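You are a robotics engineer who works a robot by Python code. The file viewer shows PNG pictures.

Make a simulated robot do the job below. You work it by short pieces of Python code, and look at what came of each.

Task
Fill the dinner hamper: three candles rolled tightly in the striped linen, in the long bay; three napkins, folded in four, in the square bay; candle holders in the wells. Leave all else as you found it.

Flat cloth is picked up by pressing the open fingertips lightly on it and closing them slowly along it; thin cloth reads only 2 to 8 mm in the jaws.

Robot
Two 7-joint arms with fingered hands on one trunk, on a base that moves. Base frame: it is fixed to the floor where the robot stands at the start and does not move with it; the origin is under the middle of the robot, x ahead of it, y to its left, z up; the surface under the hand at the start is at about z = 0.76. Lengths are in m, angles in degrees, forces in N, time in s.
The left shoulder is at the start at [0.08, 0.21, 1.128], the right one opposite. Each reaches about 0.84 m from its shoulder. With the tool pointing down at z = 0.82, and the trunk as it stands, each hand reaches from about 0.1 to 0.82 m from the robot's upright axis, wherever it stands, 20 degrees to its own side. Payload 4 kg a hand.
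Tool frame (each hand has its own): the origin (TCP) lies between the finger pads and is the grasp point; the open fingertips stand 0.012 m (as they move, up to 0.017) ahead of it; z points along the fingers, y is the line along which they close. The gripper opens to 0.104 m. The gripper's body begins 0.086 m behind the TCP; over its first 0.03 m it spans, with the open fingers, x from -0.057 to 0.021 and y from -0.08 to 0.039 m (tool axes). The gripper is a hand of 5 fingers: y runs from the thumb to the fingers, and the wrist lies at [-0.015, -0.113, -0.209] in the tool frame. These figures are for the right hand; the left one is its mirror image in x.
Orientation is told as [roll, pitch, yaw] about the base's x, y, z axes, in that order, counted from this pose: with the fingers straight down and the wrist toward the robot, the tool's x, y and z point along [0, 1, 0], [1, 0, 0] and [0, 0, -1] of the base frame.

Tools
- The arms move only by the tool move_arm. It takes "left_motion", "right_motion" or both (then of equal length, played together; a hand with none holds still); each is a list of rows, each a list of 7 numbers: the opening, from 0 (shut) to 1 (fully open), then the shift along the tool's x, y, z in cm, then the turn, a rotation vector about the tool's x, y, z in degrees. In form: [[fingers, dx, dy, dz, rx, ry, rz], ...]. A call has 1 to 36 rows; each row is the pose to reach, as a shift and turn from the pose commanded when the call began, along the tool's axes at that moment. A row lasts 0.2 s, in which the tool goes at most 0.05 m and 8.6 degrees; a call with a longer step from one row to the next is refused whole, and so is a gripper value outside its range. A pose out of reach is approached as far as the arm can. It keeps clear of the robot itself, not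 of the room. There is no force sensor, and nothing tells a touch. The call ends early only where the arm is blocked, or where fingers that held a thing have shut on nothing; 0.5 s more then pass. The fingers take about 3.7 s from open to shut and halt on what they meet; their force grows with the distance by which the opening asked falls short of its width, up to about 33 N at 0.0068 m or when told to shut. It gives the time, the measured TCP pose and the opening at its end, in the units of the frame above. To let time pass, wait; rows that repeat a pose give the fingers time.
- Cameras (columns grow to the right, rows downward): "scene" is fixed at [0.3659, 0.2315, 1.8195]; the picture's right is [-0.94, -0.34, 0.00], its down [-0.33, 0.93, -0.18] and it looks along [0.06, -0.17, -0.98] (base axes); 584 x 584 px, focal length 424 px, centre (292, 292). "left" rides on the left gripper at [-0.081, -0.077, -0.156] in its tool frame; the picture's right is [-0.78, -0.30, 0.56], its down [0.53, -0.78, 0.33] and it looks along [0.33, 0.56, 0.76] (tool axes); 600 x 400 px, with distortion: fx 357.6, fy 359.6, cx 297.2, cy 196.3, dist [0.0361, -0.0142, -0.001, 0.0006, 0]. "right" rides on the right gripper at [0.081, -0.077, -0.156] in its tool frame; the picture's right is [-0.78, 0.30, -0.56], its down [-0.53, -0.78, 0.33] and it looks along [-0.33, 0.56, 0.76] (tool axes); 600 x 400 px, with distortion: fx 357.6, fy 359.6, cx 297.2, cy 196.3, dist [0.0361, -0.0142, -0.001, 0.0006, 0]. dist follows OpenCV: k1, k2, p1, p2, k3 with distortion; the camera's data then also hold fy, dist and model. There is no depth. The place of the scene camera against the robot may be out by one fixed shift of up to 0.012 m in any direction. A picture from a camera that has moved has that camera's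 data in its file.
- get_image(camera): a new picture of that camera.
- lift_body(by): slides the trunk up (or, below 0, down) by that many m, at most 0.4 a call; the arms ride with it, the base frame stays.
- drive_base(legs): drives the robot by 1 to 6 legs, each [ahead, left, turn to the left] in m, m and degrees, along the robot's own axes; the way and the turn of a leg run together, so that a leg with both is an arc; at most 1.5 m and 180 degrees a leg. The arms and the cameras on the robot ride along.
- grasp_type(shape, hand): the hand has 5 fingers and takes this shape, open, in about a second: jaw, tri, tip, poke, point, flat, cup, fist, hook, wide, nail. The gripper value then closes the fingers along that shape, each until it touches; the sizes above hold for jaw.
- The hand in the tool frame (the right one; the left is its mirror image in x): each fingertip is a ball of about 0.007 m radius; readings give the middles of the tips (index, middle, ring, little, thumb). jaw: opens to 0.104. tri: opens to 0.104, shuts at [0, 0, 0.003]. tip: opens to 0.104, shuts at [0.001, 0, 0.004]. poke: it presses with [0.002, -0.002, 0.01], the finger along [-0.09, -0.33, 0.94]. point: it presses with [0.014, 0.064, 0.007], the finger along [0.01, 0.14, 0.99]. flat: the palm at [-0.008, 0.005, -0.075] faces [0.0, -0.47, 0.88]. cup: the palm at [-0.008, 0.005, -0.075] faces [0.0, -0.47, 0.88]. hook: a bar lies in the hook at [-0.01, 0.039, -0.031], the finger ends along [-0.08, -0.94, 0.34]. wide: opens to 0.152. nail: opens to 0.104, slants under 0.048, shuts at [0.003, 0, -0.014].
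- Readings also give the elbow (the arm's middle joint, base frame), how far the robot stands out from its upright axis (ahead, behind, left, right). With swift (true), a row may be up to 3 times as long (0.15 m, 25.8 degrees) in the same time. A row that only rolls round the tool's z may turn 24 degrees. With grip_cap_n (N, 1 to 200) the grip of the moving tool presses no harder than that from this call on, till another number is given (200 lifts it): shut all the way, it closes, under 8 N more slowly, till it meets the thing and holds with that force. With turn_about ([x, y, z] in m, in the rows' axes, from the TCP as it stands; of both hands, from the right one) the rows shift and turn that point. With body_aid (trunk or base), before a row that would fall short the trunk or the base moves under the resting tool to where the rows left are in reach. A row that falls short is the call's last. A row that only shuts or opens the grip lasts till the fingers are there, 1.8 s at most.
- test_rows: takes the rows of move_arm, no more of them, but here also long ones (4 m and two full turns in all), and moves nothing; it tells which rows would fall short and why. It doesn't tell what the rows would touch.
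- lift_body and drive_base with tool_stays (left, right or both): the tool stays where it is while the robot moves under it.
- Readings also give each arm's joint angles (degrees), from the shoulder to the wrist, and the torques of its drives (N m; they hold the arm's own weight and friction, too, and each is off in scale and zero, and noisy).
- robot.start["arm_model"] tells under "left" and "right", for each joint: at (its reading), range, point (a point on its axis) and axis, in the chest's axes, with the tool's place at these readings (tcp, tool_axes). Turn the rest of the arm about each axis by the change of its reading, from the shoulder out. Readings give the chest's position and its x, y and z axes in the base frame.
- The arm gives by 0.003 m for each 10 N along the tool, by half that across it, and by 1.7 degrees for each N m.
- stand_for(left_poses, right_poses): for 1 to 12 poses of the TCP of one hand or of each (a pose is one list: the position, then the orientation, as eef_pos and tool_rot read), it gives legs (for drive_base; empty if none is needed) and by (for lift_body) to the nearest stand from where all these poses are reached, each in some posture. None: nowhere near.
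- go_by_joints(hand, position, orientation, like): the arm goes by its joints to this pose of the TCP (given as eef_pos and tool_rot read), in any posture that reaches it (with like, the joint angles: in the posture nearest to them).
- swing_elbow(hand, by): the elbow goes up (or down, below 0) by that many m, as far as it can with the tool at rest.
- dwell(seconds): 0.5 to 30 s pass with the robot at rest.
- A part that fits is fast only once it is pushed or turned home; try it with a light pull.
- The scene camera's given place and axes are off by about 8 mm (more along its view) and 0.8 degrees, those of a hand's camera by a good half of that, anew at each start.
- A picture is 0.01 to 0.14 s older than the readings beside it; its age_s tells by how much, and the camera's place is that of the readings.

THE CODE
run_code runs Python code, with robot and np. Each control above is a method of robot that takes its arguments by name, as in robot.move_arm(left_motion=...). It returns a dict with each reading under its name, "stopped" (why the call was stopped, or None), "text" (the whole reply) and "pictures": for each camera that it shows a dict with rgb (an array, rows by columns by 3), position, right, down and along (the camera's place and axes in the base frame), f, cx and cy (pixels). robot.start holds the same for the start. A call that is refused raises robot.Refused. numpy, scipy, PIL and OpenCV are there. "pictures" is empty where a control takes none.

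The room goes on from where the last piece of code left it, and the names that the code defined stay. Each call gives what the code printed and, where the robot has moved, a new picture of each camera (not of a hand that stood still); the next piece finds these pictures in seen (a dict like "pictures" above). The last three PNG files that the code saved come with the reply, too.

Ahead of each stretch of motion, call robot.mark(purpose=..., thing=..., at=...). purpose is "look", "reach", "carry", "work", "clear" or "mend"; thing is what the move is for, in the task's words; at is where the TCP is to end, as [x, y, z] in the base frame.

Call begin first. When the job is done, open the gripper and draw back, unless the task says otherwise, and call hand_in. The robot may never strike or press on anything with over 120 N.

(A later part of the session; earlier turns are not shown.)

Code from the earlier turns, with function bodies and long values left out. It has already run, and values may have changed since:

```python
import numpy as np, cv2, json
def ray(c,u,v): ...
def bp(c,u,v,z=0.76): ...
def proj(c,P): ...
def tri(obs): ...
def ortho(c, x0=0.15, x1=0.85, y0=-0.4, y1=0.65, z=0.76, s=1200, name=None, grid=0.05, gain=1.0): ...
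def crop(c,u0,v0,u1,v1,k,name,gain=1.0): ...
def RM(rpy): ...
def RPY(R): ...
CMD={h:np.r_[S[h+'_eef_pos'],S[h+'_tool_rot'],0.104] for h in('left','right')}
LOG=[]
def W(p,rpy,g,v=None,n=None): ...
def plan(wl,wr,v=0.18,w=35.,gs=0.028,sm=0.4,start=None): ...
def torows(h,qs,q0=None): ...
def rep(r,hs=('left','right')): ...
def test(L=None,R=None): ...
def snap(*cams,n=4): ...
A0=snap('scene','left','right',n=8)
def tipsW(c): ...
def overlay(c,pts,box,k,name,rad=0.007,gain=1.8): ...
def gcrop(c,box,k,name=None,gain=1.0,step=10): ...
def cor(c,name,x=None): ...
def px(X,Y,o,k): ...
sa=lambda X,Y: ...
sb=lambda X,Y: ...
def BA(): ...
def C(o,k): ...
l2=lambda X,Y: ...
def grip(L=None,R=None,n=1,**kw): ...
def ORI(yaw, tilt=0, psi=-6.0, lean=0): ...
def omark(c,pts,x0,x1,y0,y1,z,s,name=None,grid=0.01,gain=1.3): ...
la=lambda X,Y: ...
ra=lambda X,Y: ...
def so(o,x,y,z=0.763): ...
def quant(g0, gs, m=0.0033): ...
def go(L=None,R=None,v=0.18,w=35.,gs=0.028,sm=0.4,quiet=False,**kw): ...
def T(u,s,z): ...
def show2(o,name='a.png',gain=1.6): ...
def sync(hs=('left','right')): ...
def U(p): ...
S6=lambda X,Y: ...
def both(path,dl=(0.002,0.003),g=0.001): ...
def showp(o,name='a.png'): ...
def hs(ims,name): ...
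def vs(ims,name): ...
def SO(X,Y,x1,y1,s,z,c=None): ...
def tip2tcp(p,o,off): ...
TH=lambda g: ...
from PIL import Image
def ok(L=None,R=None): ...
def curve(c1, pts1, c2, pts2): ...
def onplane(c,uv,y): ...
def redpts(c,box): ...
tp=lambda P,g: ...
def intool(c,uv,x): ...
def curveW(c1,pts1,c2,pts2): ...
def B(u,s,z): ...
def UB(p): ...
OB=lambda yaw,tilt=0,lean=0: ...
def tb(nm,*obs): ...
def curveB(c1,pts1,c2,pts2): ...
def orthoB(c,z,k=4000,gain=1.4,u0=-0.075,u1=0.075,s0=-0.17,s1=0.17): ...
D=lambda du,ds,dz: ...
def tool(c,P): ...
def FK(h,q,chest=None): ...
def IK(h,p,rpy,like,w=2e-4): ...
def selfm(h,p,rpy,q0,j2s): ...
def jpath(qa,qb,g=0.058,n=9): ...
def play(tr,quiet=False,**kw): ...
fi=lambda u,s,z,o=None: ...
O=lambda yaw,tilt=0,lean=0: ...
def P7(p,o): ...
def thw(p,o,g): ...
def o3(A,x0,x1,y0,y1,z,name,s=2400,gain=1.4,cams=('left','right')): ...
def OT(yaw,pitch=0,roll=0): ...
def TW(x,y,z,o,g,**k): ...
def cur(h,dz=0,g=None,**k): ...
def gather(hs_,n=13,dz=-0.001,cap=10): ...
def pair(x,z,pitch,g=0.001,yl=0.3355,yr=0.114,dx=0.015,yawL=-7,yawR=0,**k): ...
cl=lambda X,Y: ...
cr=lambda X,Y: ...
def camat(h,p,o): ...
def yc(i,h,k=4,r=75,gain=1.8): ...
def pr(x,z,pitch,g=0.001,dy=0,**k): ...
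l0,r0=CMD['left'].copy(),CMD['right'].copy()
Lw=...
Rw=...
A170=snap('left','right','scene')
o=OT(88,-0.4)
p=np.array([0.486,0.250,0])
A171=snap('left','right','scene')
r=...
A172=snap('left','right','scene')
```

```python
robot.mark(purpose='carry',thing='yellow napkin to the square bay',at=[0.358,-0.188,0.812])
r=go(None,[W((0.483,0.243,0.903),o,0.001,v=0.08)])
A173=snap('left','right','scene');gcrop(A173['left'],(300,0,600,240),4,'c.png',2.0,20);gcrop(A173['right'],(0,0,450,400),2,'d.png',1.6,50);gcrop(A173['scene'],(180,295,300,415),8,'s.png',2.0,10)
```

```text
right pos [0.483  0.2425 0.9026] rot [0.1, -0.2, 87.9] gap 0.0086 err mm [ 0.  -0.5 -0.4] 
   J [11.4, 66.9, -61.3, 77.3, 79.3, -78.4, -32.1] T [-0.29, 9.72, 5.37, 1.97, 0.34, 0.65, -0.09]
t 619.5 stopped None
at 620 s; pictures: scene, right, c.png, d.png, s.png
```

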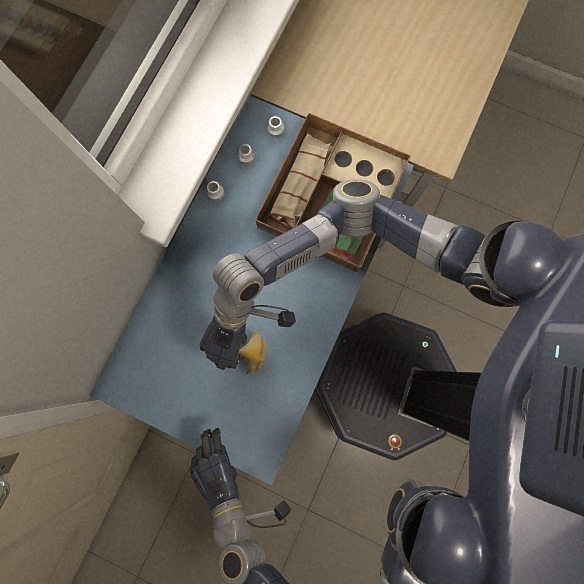

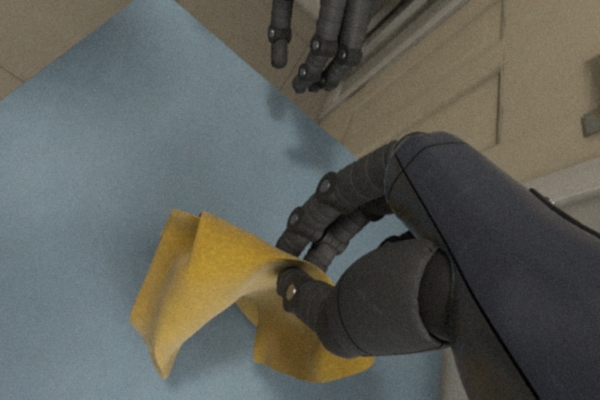

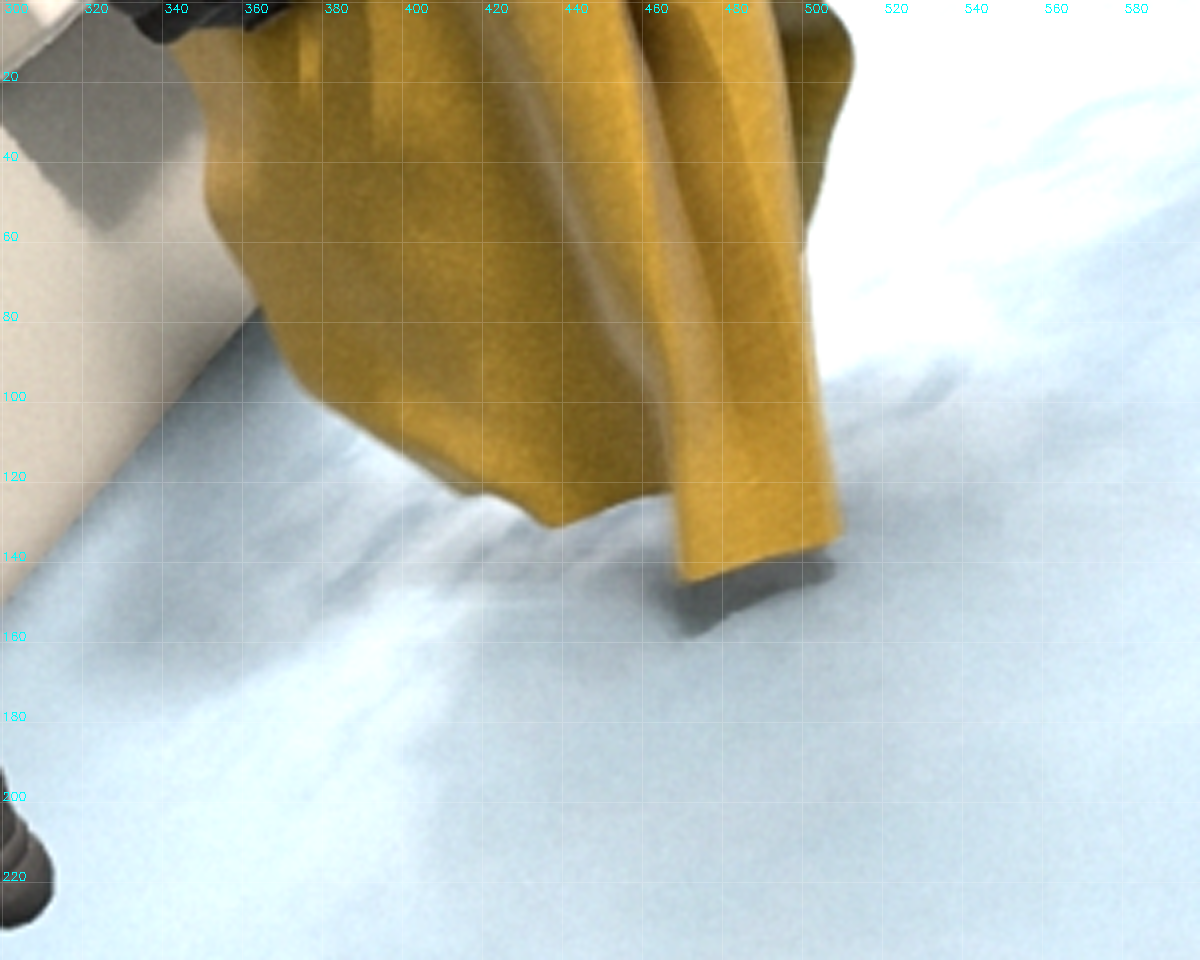

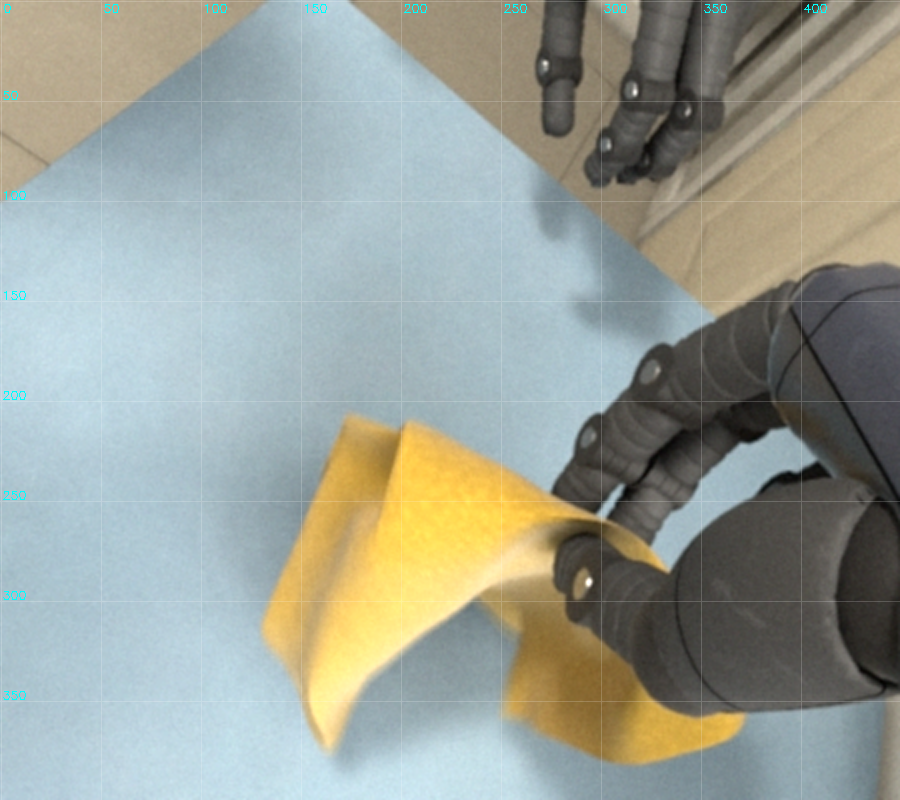

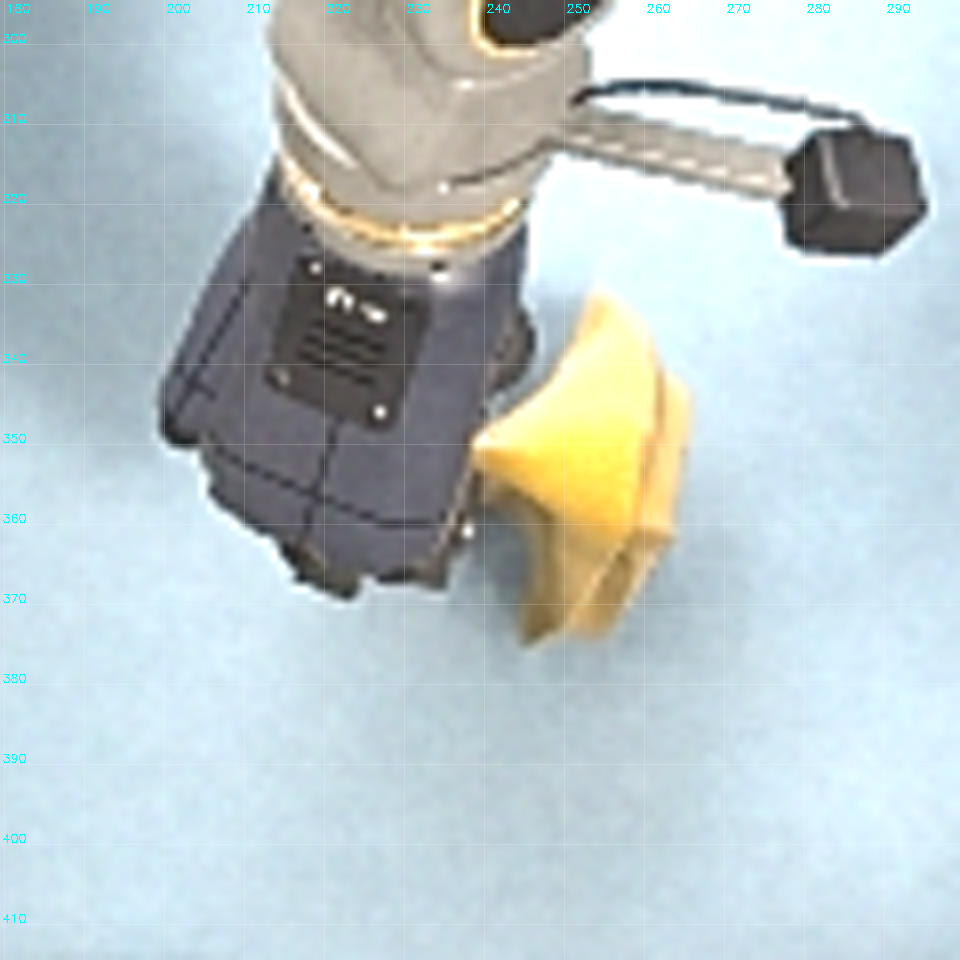

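```python
Rw=[W((0.405,0.11,0.902),OT(87,-4),0.001),W((0.376,0.02,0.898),OT(86,-8),0.001),W((0.371,-0.06,0.884),OT(86,-15),0.001,v=0.07),W((0.367,-0.108,0.86),OT(86,-20),0.001,v=0.07)]
print(ok(None,Rw))
r=go(None,Rw,v=0.15,sm=0.6)
A174=snap('left','right','scene');gcrop(A174['right'],(0,0,600,400),2,'c.png',1.6,50);ortho(A174['scene'],0.24,0.6,-0.3,0.06,0.82,2400,'s.png',grid=0.02,gain=1.6);gcrop(A174['left'],(440,0,600,120),7,'d.png',1.6,20)
```

```text
OK
right pos [ 0.3672 -0.1089  0.8592] rot [0.3, -20.0, 85.8] gap 0.0086 err mm [ 0.2 -0.9 -0.8] 
   J [84.1, 48.9, -69.0, 89.9, 105.7, -102.0, -78.9] T [-0.55, 7.44, 4.2, 2.92, 0.88, 0.04, 0.0]
t 626.3 stopped None
at 626 s; pictures: scene, right, c.png, s.png, d.png
```

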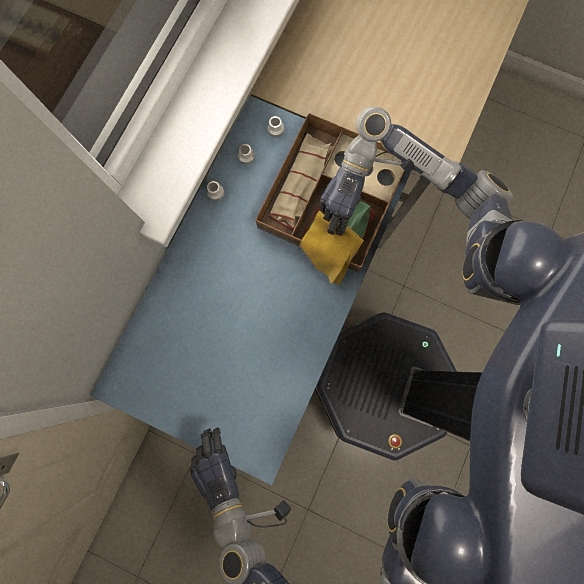

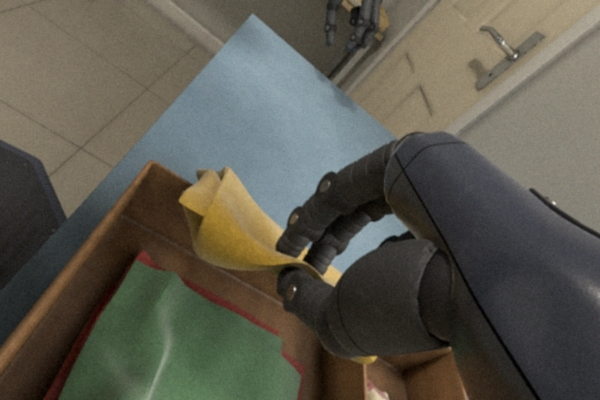

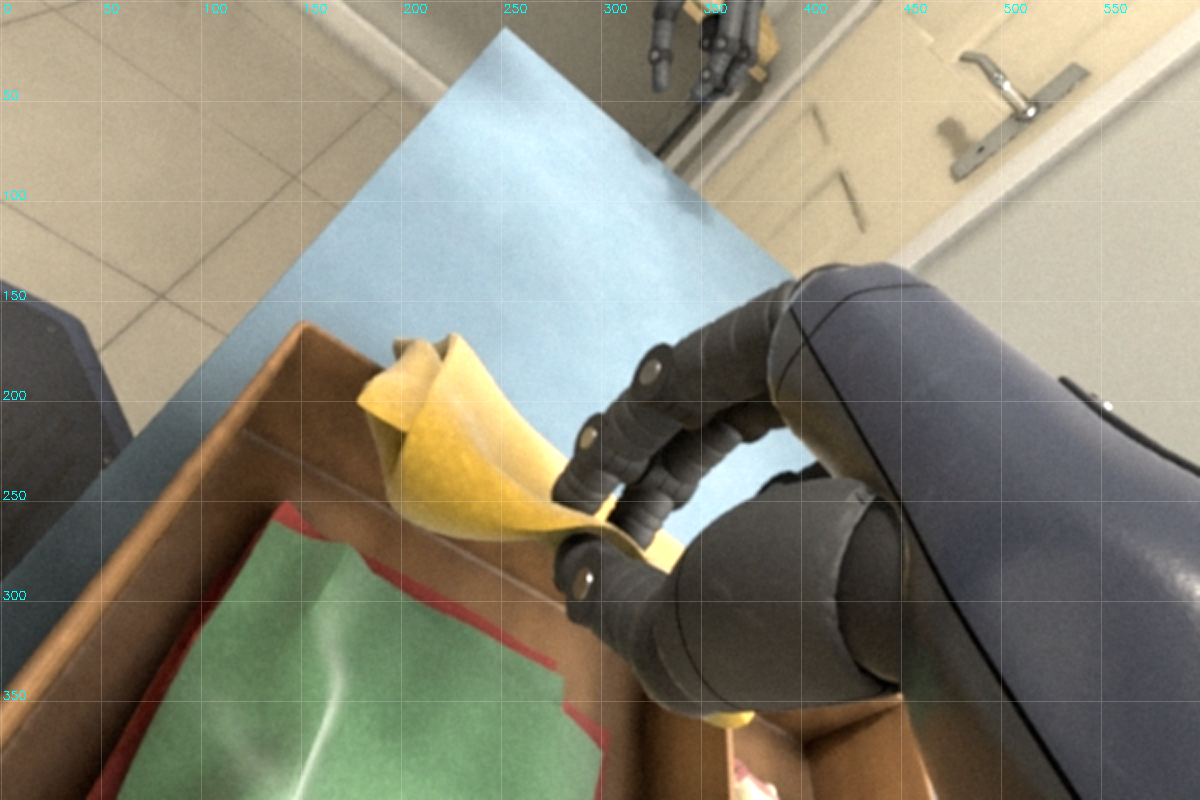

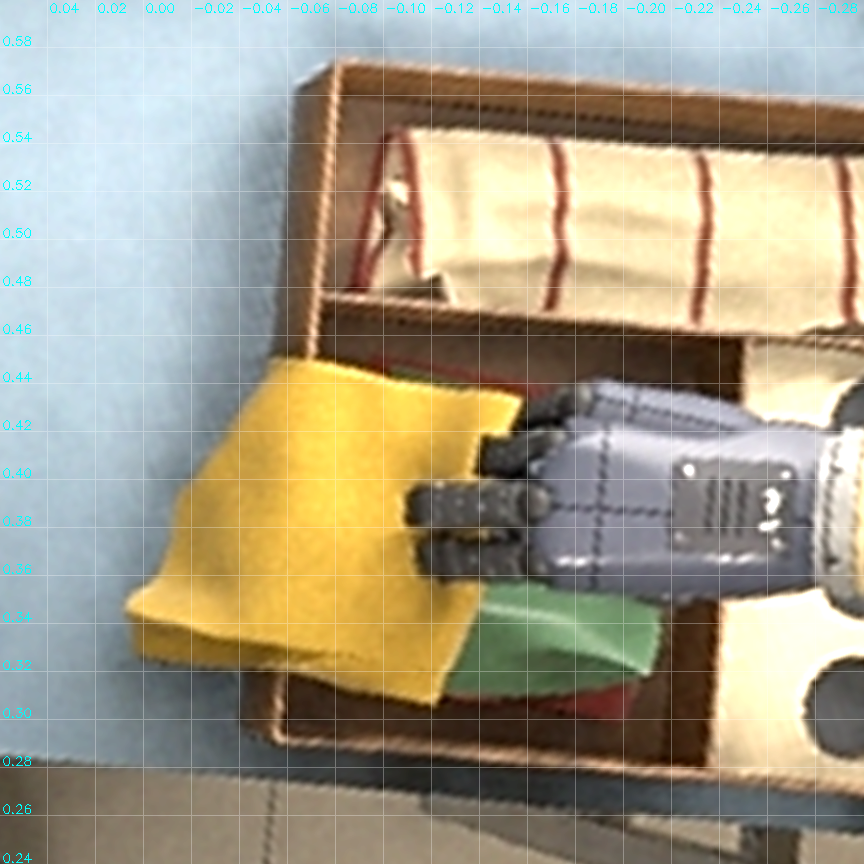

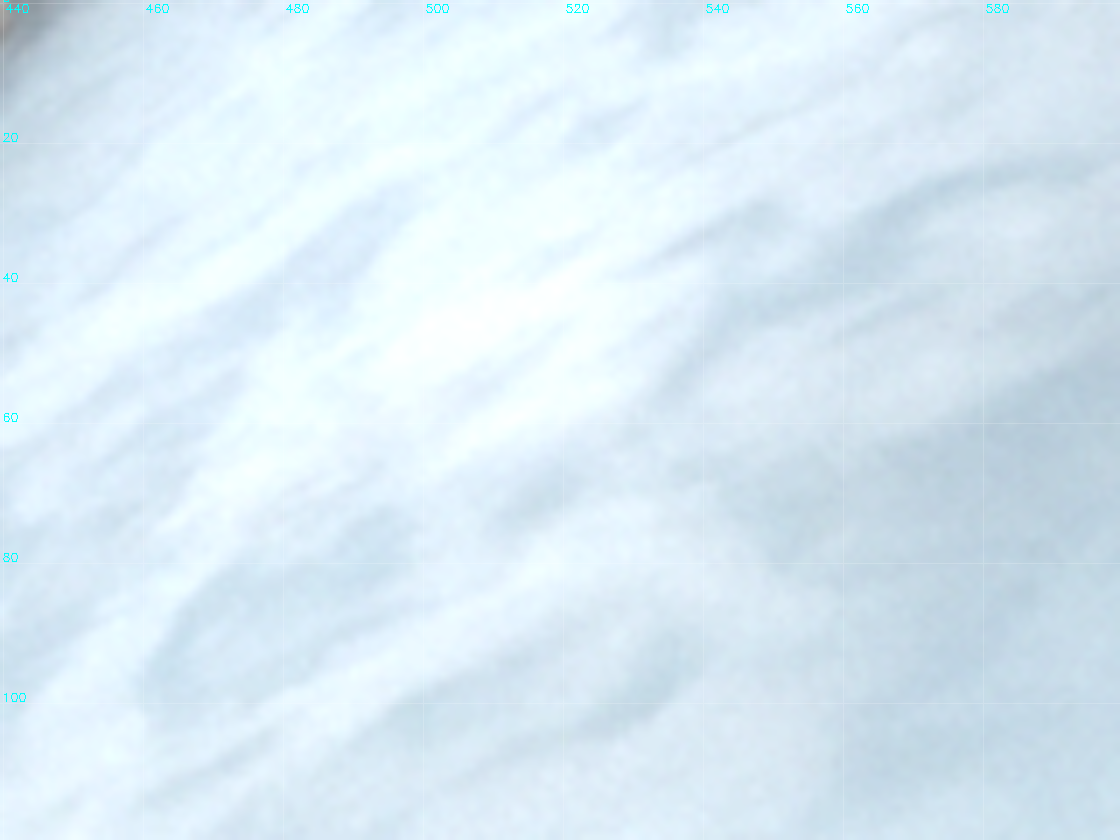

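```python
Rw=[W((0.364,-0.15,0.832),OT(89,-21),0.001,v=0.06),W((0.362,-0.178,0.818),OT(90,-21),0.001,v=0.05),W((0.361,-0.195,0.812),OT(90,-21),0.001,v=0.04)]
print(ok(None,Rw))
r=go(None,Rw,sm=0.3)
A175=snap('left','right','scene');gcrop(A175['right'],(0,0,600,400),2,'c.png',1.6,50);ortho(A175['scene'],0.24,0.6,-0.3,0.06,0.795,2400,'s.png',grid=0.02,gain=1.6)
```

```text
OK
right pos [ 0.3612 -0.1966  0.8117] rot [0.0, -21.0, 90.1] gap 0.0086 err mm [ 0.2 -1.6 -0.3] 
   J [83.7, 57.0, -75.2, 67.5, 110.3, -106.9, -101.8] T [-0.92, 8.45, 4.37, 2.56, 0.72, -0.19, -0.07]
t 629.1 stopped None
at 629 s; pictures: scene, right, c.png, s.png
```

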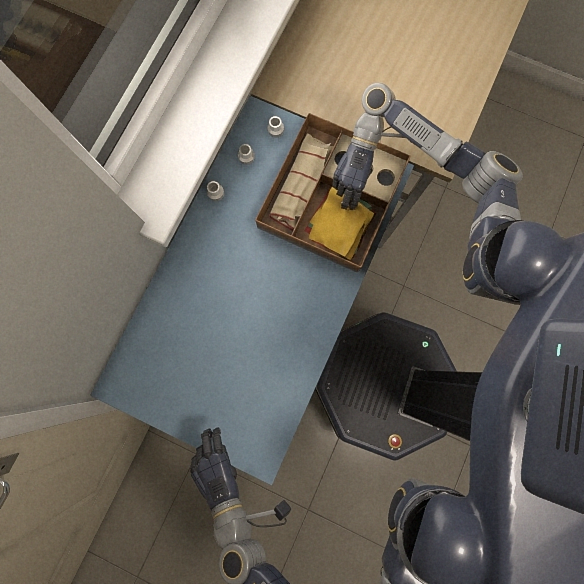

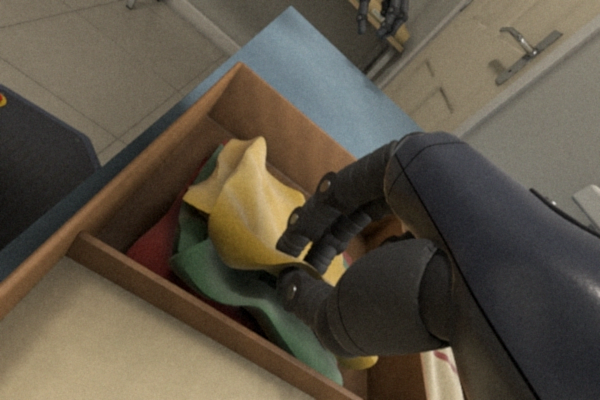

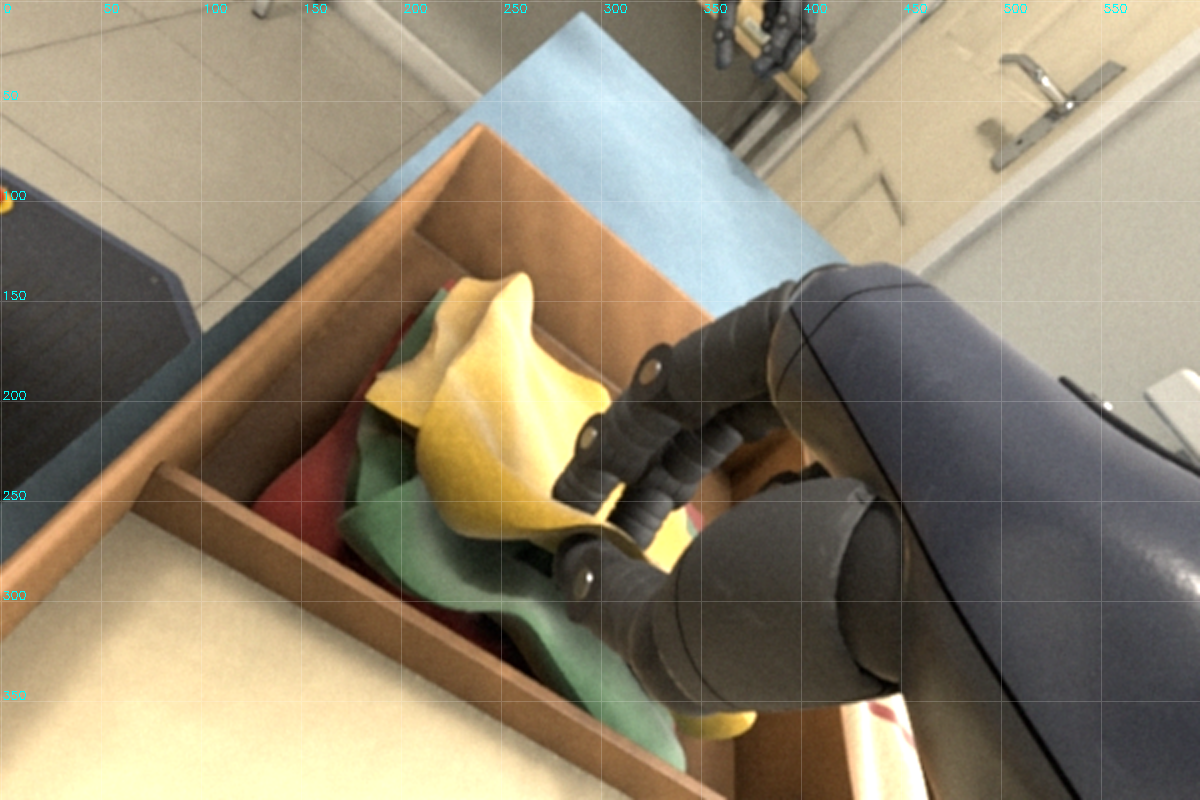

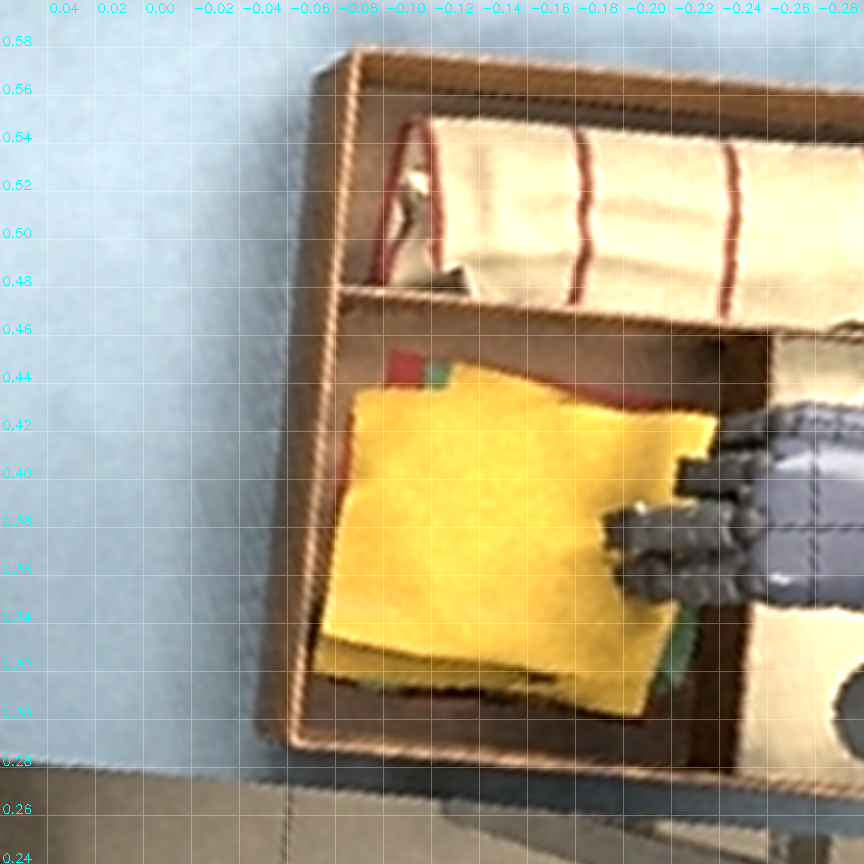

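```python
robot.mark(purpose='clear',thing='yellow napkin',at=[0.37,-0.17,0.87])
Rw=[W((0.361,-0.191,0.806),OT(90,-19),0.024,n=5),W((0.361,-0.19,0.83),OT(88,-14),0.03,v=0.06),W((0.366,-0.185,0.875),OT(80,-8),0.03,v=0.12)]
r=go(None,Rw,sm=0.3)
A176=snap('left','right','scene');gcrop(A176['right'],(0,0,600,400),2,'c.png',1.6,50);gcrop(A176['scene'],(295,180,395,275),10,'s.png',1.8,10)
```

```text
right pos [ 0.3656 -0.186   0.8746] rot [0.0, -8.2, 79.9] gap 0.0296 err mm [-0.4 -1.  -0.4] 
   J [89.0, 62.9, -73.3, 88.1, 107.4, -98.6, -79.0] T [-0.09, 8.17, 4.82, 1.41, 0.71, 0.18, -0.08]
t 631.5 stopped None
at 632 s; pictures: scene, right, c.png, s.png
```

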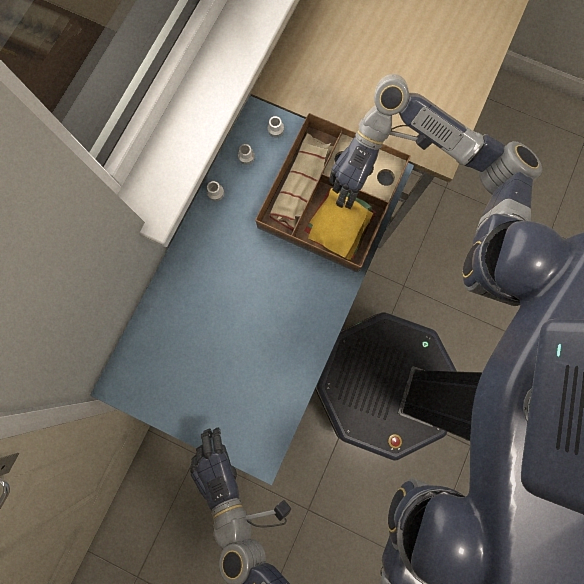

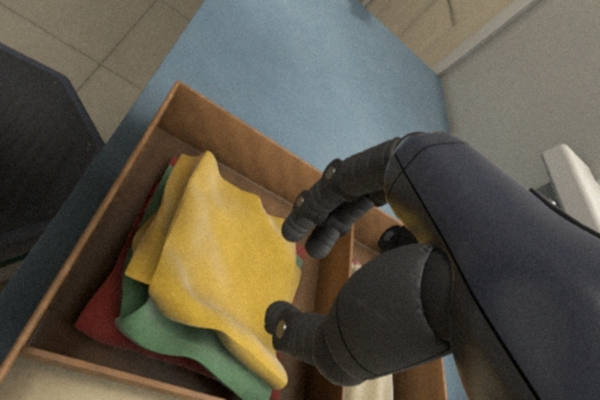

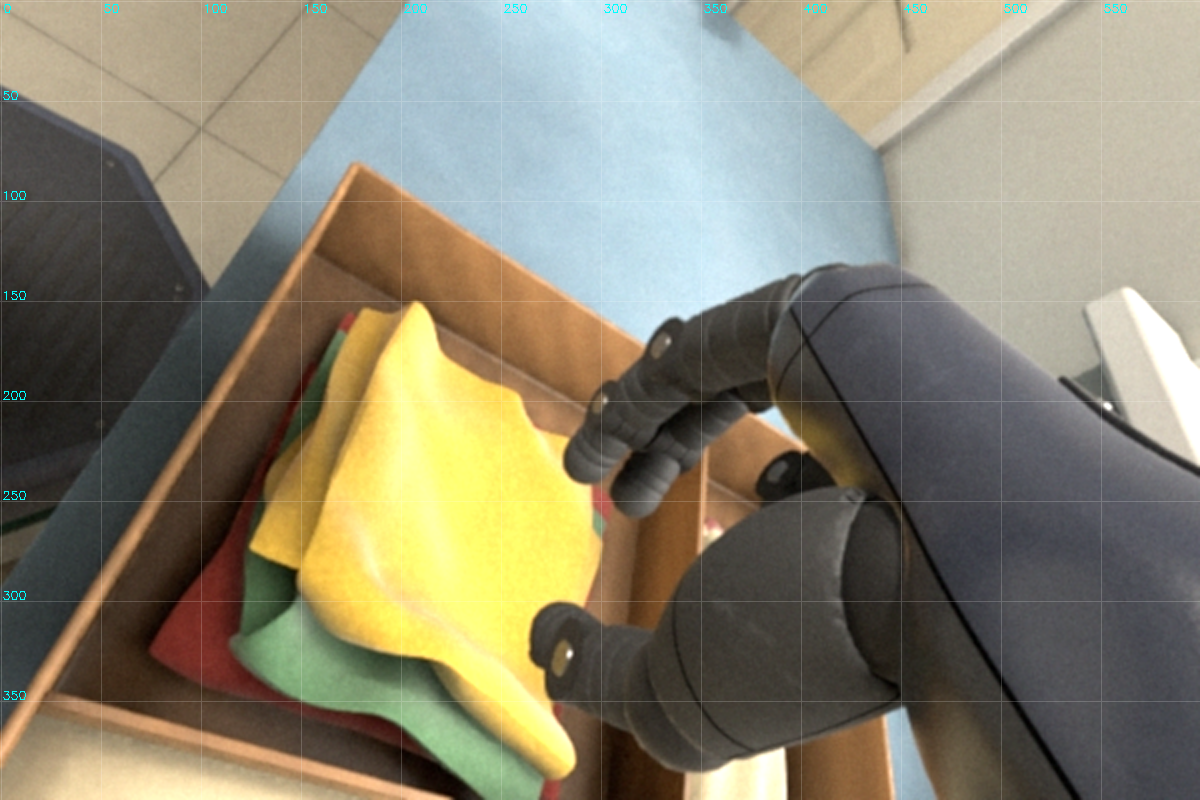

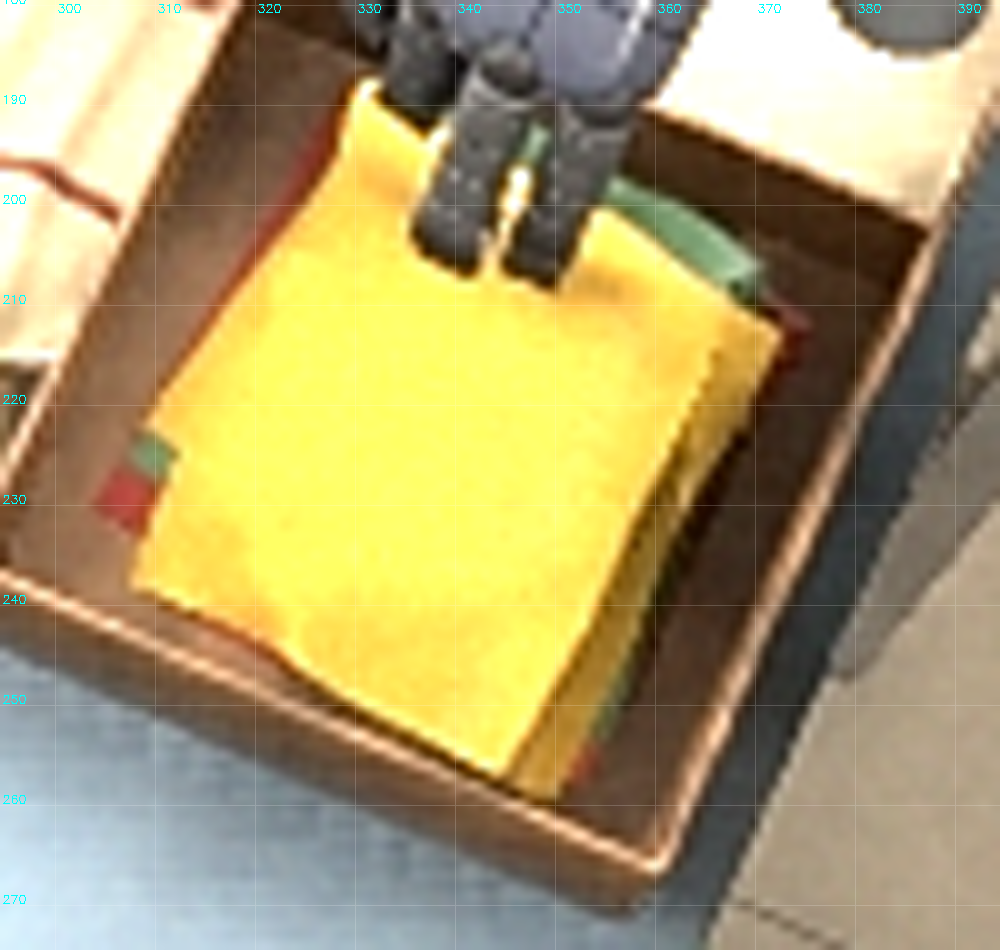

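```python
print('hamper NL',bp(A176['right'],178,81,0.822),bp(A176['scene'],360.5,266,0.822))
off=bp(A176['scene'],360.5,266,0.822)-bp(A176['right'],178,81,0.822)
Sc=dict(A176['scene']);Sc['position']=np.array(Sc['position'])-off
for nm,a,b,c in [('fold corner',(125,274),(372.5,213),(182,199)),('ridge left end',(207,150),(344.5,257),(261,136)),('low left corner',(180,154),(349.5,259),(229,139)),('far fold end',(283,386),(331,187.5),(374,361)),('green corner',(115,321),(371,206.5),(169,259))]:
    print(nm,tri([(A176['right'],*a),(Sc,*b)]),tri([(A176['right'],*a),(A175['right'],*c)])[0])
```

```text
hamper NL [ 0.2819 -0.0489  0.822 ] [ 0.2925 -0.0557  0.822 ]
fold corner (array([ 0.2959, -0.1929,  0.8095]), [0.0011627464938557105, 0.0011627464938556964]) [ 0.2966 -0.1912  0.804 ]
ridge left end (array([ 0.3247, -0.0672,  0.7886]), [0.0003748024587189005, 0.0003748024587189647]) [ 0.3258 -0.0705  0.7923]
low left corner (array([ 0.3095, -0.071 ,  0.7728]), [0.0007908428501591973, 0.0007908428501592955]) [ 0.3089 -0.0712  0.7733]
far fold end (array([ 0.4157, -0.2287,  0.796 ]), [0.0005991205812384811, 0.0005991205812384634]) [ 0.4019 -0.2344  0.8206]
green corner (array([ 0.3029, -0.214 ,  0.7953]), [8.355019951077322e-05, 8.355019951087693e-05]) [ 0.305  -0.2117  0.7858]
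at 632 s; pictures: none, as the robot has not moved
```

```python
o=OT(85,0)
robot.mark(purpose='work',thing='napkin stack (press the fold flat)',at=[0.315,-0.171,0.788])
Rw=[W((0.318,-0.171,0.85),o,0.03,v=0.1),W((0.315,-0.171,0.79),o,0.03,v=0.05)]
print(ok(None,Rw))
r=go(None,Rw,sm=0.3)
e=r['right_eef_pos'][2]-0.79
if e<0.002:
    r=go(None,[W((0.315,-0.171,0.786 if e>0.0005 else 0.783),o,0.03,v=0.02)],sm=0.2)
A177=snap('right','scene');gcrop(A177['right'],(0,0,600,400),2,'c.png',1.6,50)
```

```text
OK
right pos [ 0.3149 -0.1726  0.7901] rot [0.1, -0.1, 84.9] gap 0.0296 err mm [-0.1 -1.6  0.1] 
   J [99.0, 54.5, -86.4, 97.0, 92.3, -95.7, -86.0] T [-0.54, 6.21, 4.26, 2.75, 0.57, 0.05, -0.04]
t 634.0 stopped None
right pos [ 0.3146 -0.1721  0.7839] rot [0.0, -0.1, 84.9] gap 0.0302 err mm [-0.4 -1.1  0.9] 
   J [99.3, 54.8, -87.7, 96.6, 92.3, -94.6, -86.7] T [-0.38, 6.36, 3.51, 1.7, 0.17, 0.0, -0.07]
t 634.9 stopped None
at 635 s; pictures: scene, right, c.png
```

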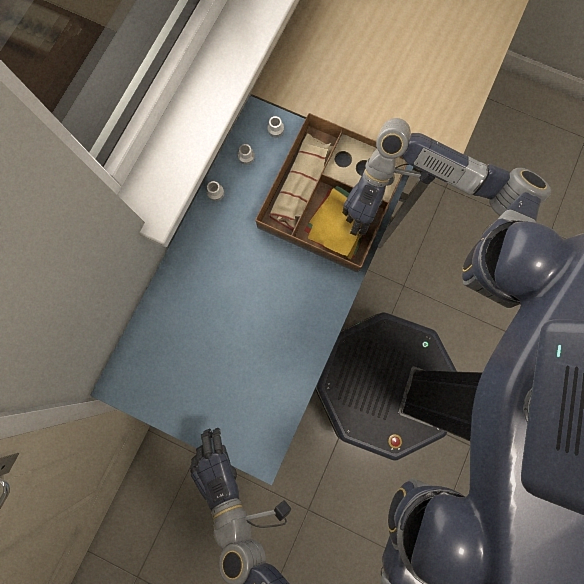

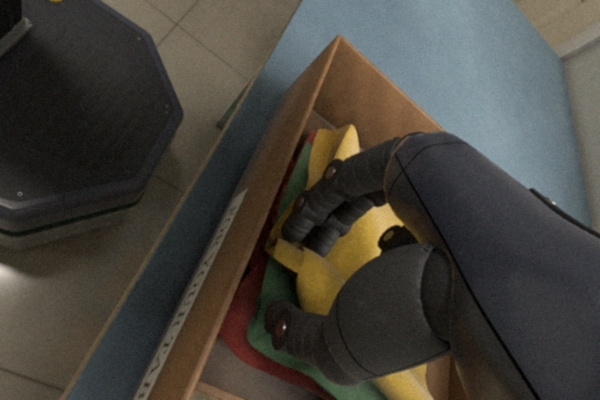

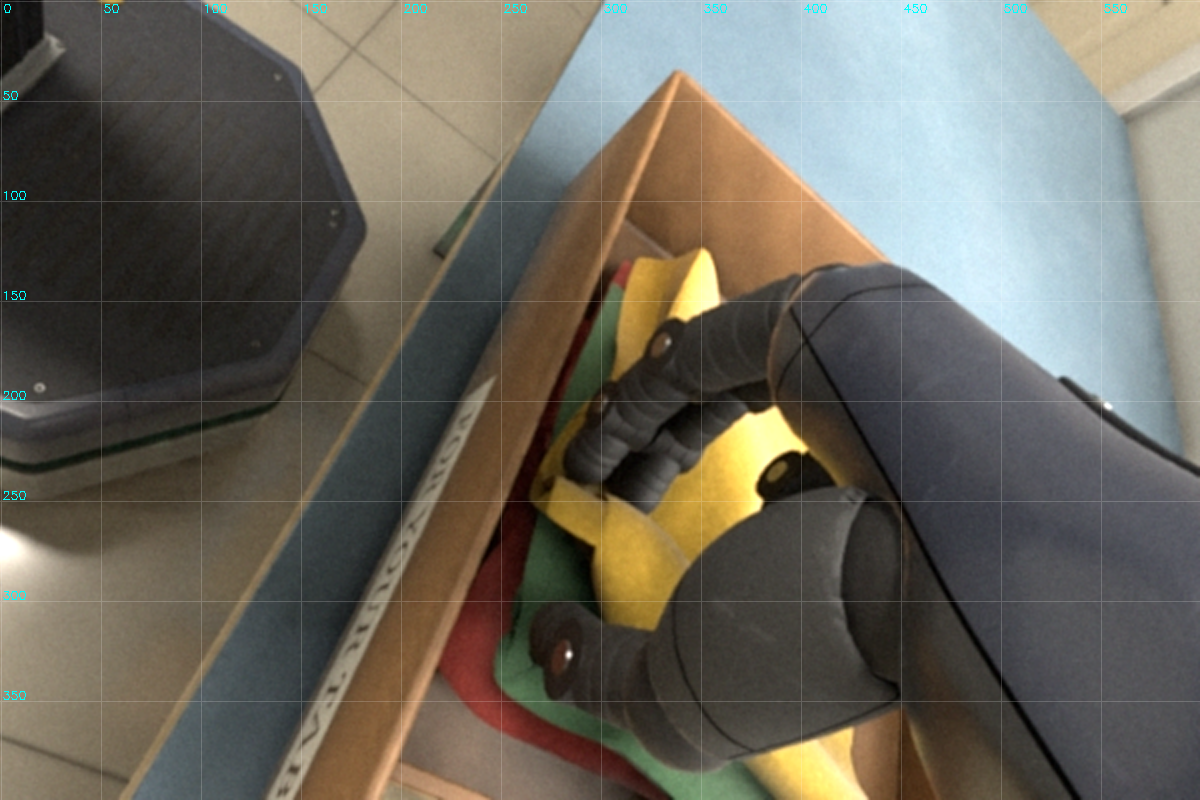

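```python
Image.fromarray(np.hstack([gcrop(A0['scene'],(190,100,300,215),6,None,1.2,10),gcrop(A177['scene'],(190,100,300,215),6,None,1.2,10)])).save('s.png')
cand=[]
for i,A in enumerate(LOG):
    for h in('left','right'):
        if h in A:
            for j,P in enumerate([(0.696,-0.119,0.79),(0.6588,-0.2407,0.79),(0.6153,-0.3438,0.79)]):
                d=np.array(P)-np.array(A[h]['position'])
                uv=proj(A[h],np.array(P))
                if d@np.array(A[h]['along'])>0 and 25<uv[0]<575 and 25<uv[1]<375:
                    u,v=int(uv[0]),int(uv[1]);pa=A[h]['rgb'][v-12:v+12,u-12:u+12].astype(float)
                    if pa.mean()>95 and abs(pa[...,0].mean()-pa[...,2].mean())<22: cand.append((j,round(float(np.linalg.norm(d)),3),i,h,u,v))
cand.sort()
ims=[]
for j in range(3):
    cs=[c for c in cand if c[0]==j][:6];print(cs)
    row=[]
    for _,d,i,h,u,v in cs:
        u0=int(np.clip(u-50,0,500));v0=int(np.clip(v-50,0,300));row.append(gcrop(LOG[i][h],(u0,v0,u0+100,v0+100),3,None,1.1,20))
    while len(row)<6: row.append(np.zeros((300,300,3),np.uint8))
    ims.append(np.hstack(row))
Image.fromarray(np.vstack(ims)).save('c.png')
```

```text
[(0, 0.321, 166, 'left', 403, 77), (0, 0.433, 134, 'right', 544, 212), (0, 0.433, 135, 'right', 546, 211), (0, 0.436, 177, 'right', 548, 203), (0, 0.44, 174, 'right', 518, 205), (0, 0.446, 172, 'right', 524, 209)]
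[(1, 0.282, 110, 'right', 256, 163), (1, 0.287, 111, 'right', 260, 140), (1, 0.291, 119, 'right', 227, 149), (1, 0.291, 120, 'right', 255, 163), (1, 0.292, 105, 'right', 274, 91), (1, 0.294, 118, 'right', 254, 167)]
[(2, 0.277, 124, 'right', 482, 107), (2, 0.292, 111, 'right', 362, 237), (2, 0.299, 123, 'right', 435, 131), (2, 0.322, 126, 'right', 478, 80), (2, 0.348, 127, 'right', 518, 119), (2, 0.366, 95, 'right', 513, 191)]
at 635 s; pictures: s.png, c.png
```

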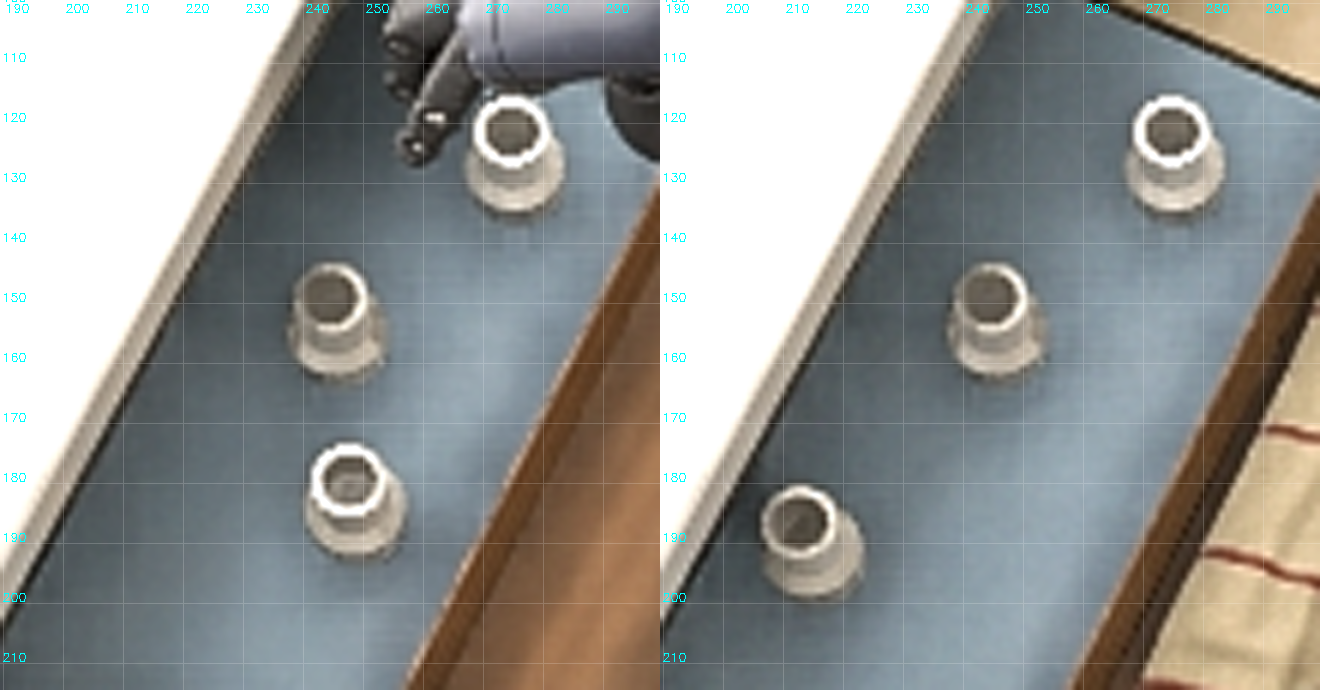

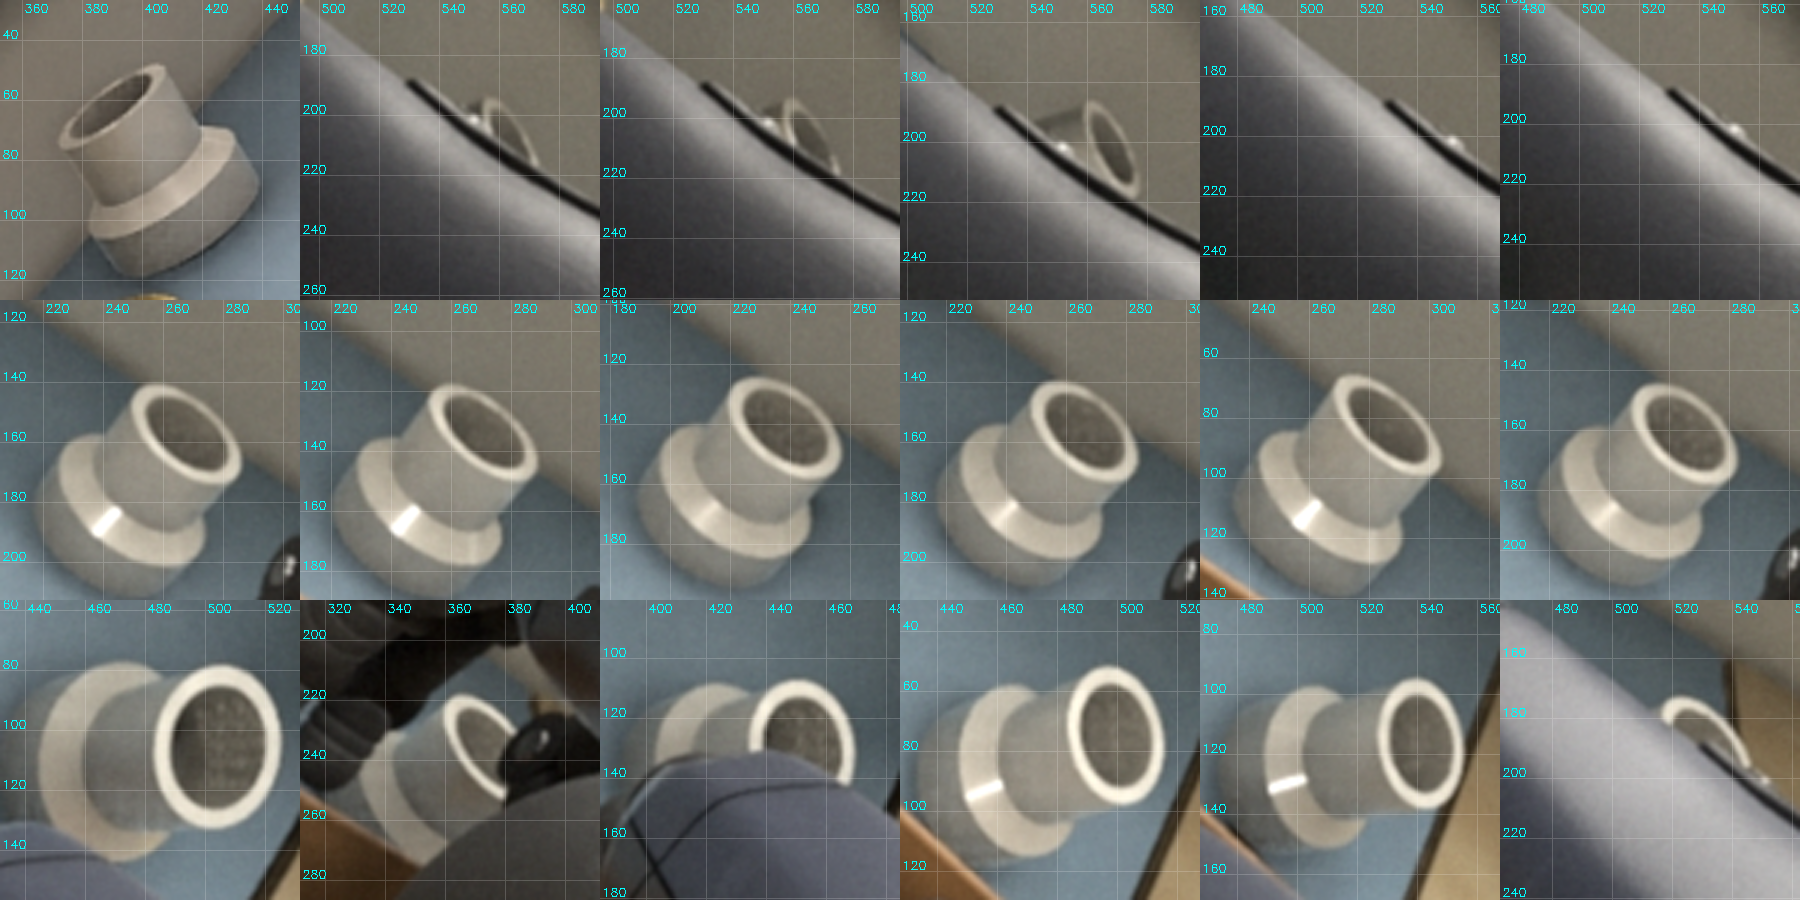

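```python
def white(A,u,v):
    pa=A['scene']['rgb'][v-5:v+6,u-5:u+6].astype(float);return int(pa[...,0].mean()-pa[...,2].mean())
names={id(v):k for k,v in list(globals().items()) if k.startswith('A') and k[1:].isdigit()}
idx=[i for i,A in enumerate(LOG) if 'scene' in A]
print([(i,names.get(id(LOG[i]),''),white(LOG[i],248,184),white(LOG[i],214,190)) for i in idx if 70<i<135])
```

```text
[(71, 'A63', 17, -11), (72, 'A64', 17, -11), (73, 'A65', 17, -11), (74, 'A66', 17, -11), (77, 'A69', 17, -11), (80, 'A72', 17, -11), (81, 'A73', 17, -11), (84, 'A76', 17, -12), (86, 'A78', 16, -12), (87, 'A79', 17, -12), (88, 'A80', 17, -11), (89, 'A81', 13, -5), (93, 'A85', 12, 19), (97, 'A88', -3, -6), (98, 'A89', -3, -6), (99, 'A90', -3, -6), (100, 'A91', -3, -6), (101, 'A92', -3, -6), (102, 'A93', -3, -5), (103, 'A94', -3, -6), (104, 'A95', -3, -6), (105, 'A96', -3, -6), (106, 'A97', -3, -6), (107, 'A98', -3, -6), (108, 'A99', -3, 12), (109, 'A100', -3, 12), (110, 'A101', -3, 12), (111, 'A102', -3, 12), (112, 'A103', -3, 12), (113, 'A104', -3, 12), (114, 'A105', -5, 13), (115, 'A106', -6, 15), (116, 'A107', -6, 14), (117, 'A108', -6, 14), (118, 'A109', -6, 15), (119, 'A110', -6, 15), (120, 'A111', -6, 14), (121, 'A112', -6, 14), (122, 'A113', -17, 17), (123, 'A114', -20, 18), (125, 'A116', -19, 17), (126, 'A117', -21, 18), (127, 'A118', -21, 18), (128, 'A119', -21, 18), (129, 'A120', -21, 18), (130, 'A121', -21, 18), (132, 'A123', -21, 18), (133, 'A124', -21, 18), (134, 'A125', -21, 18)]
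at 635 s; pictures: none, as the robot has not moved
```

```python
ims=[]
for n in ['A80','A81','A85','A88','A98','A99','A105','A114']:
    im=gcrop(globals()[n]['scene'],(170,90,390,290),2,None,1.2,500);cv2.putText(im,n,(5,30),0,1,(0,255,255),2);ims.append(im)
Image.fromarray(np.vstack([np.hstack(ims[:4]),np.hstack(ims[4:])])).save('s.png')
for n in ['A81','A85','A86','A87','A88']:
    A=globals()[n];print(n,{h:np.round(A[h]['tcp'],3).tolist() for h in('left','right') if h in A})
```

```text
A81 {'left': [0.5, -0.098, 0.86, 0.1, 8.1, -94.7], 'right': [0.48, -0.337, 0.865, -0.1, 7.8, 85.3]}
A85 {'left': [0.546, -0.124, 0.836, -8.1, -1.7, -94.6], 'right': [0.486, -0.267, 0.853, 0.2, -0.2, 7.3]}
A86 {'left': [0.546, -0.121, 0.838, -8.4, -14.8, -92.5], 'right': [0.435, -0.161, 0.803, 11.9, -0.2, -4.6]}
A87 {'left': [0.546, -0.121, 0.838, -8.4, -14.8, -92.5], 'right': [0.473, -0.164, 0.803, 11.9, -0.1, -4.6]}
A88 {'left': [0.546, -0.121, 0.838, -8.4, -14.8, -92.5], 'right': [0.473, -0.164, 0.803, 11.9, -0.1, -4.6]}
at 635 s; pictures: s.png
```

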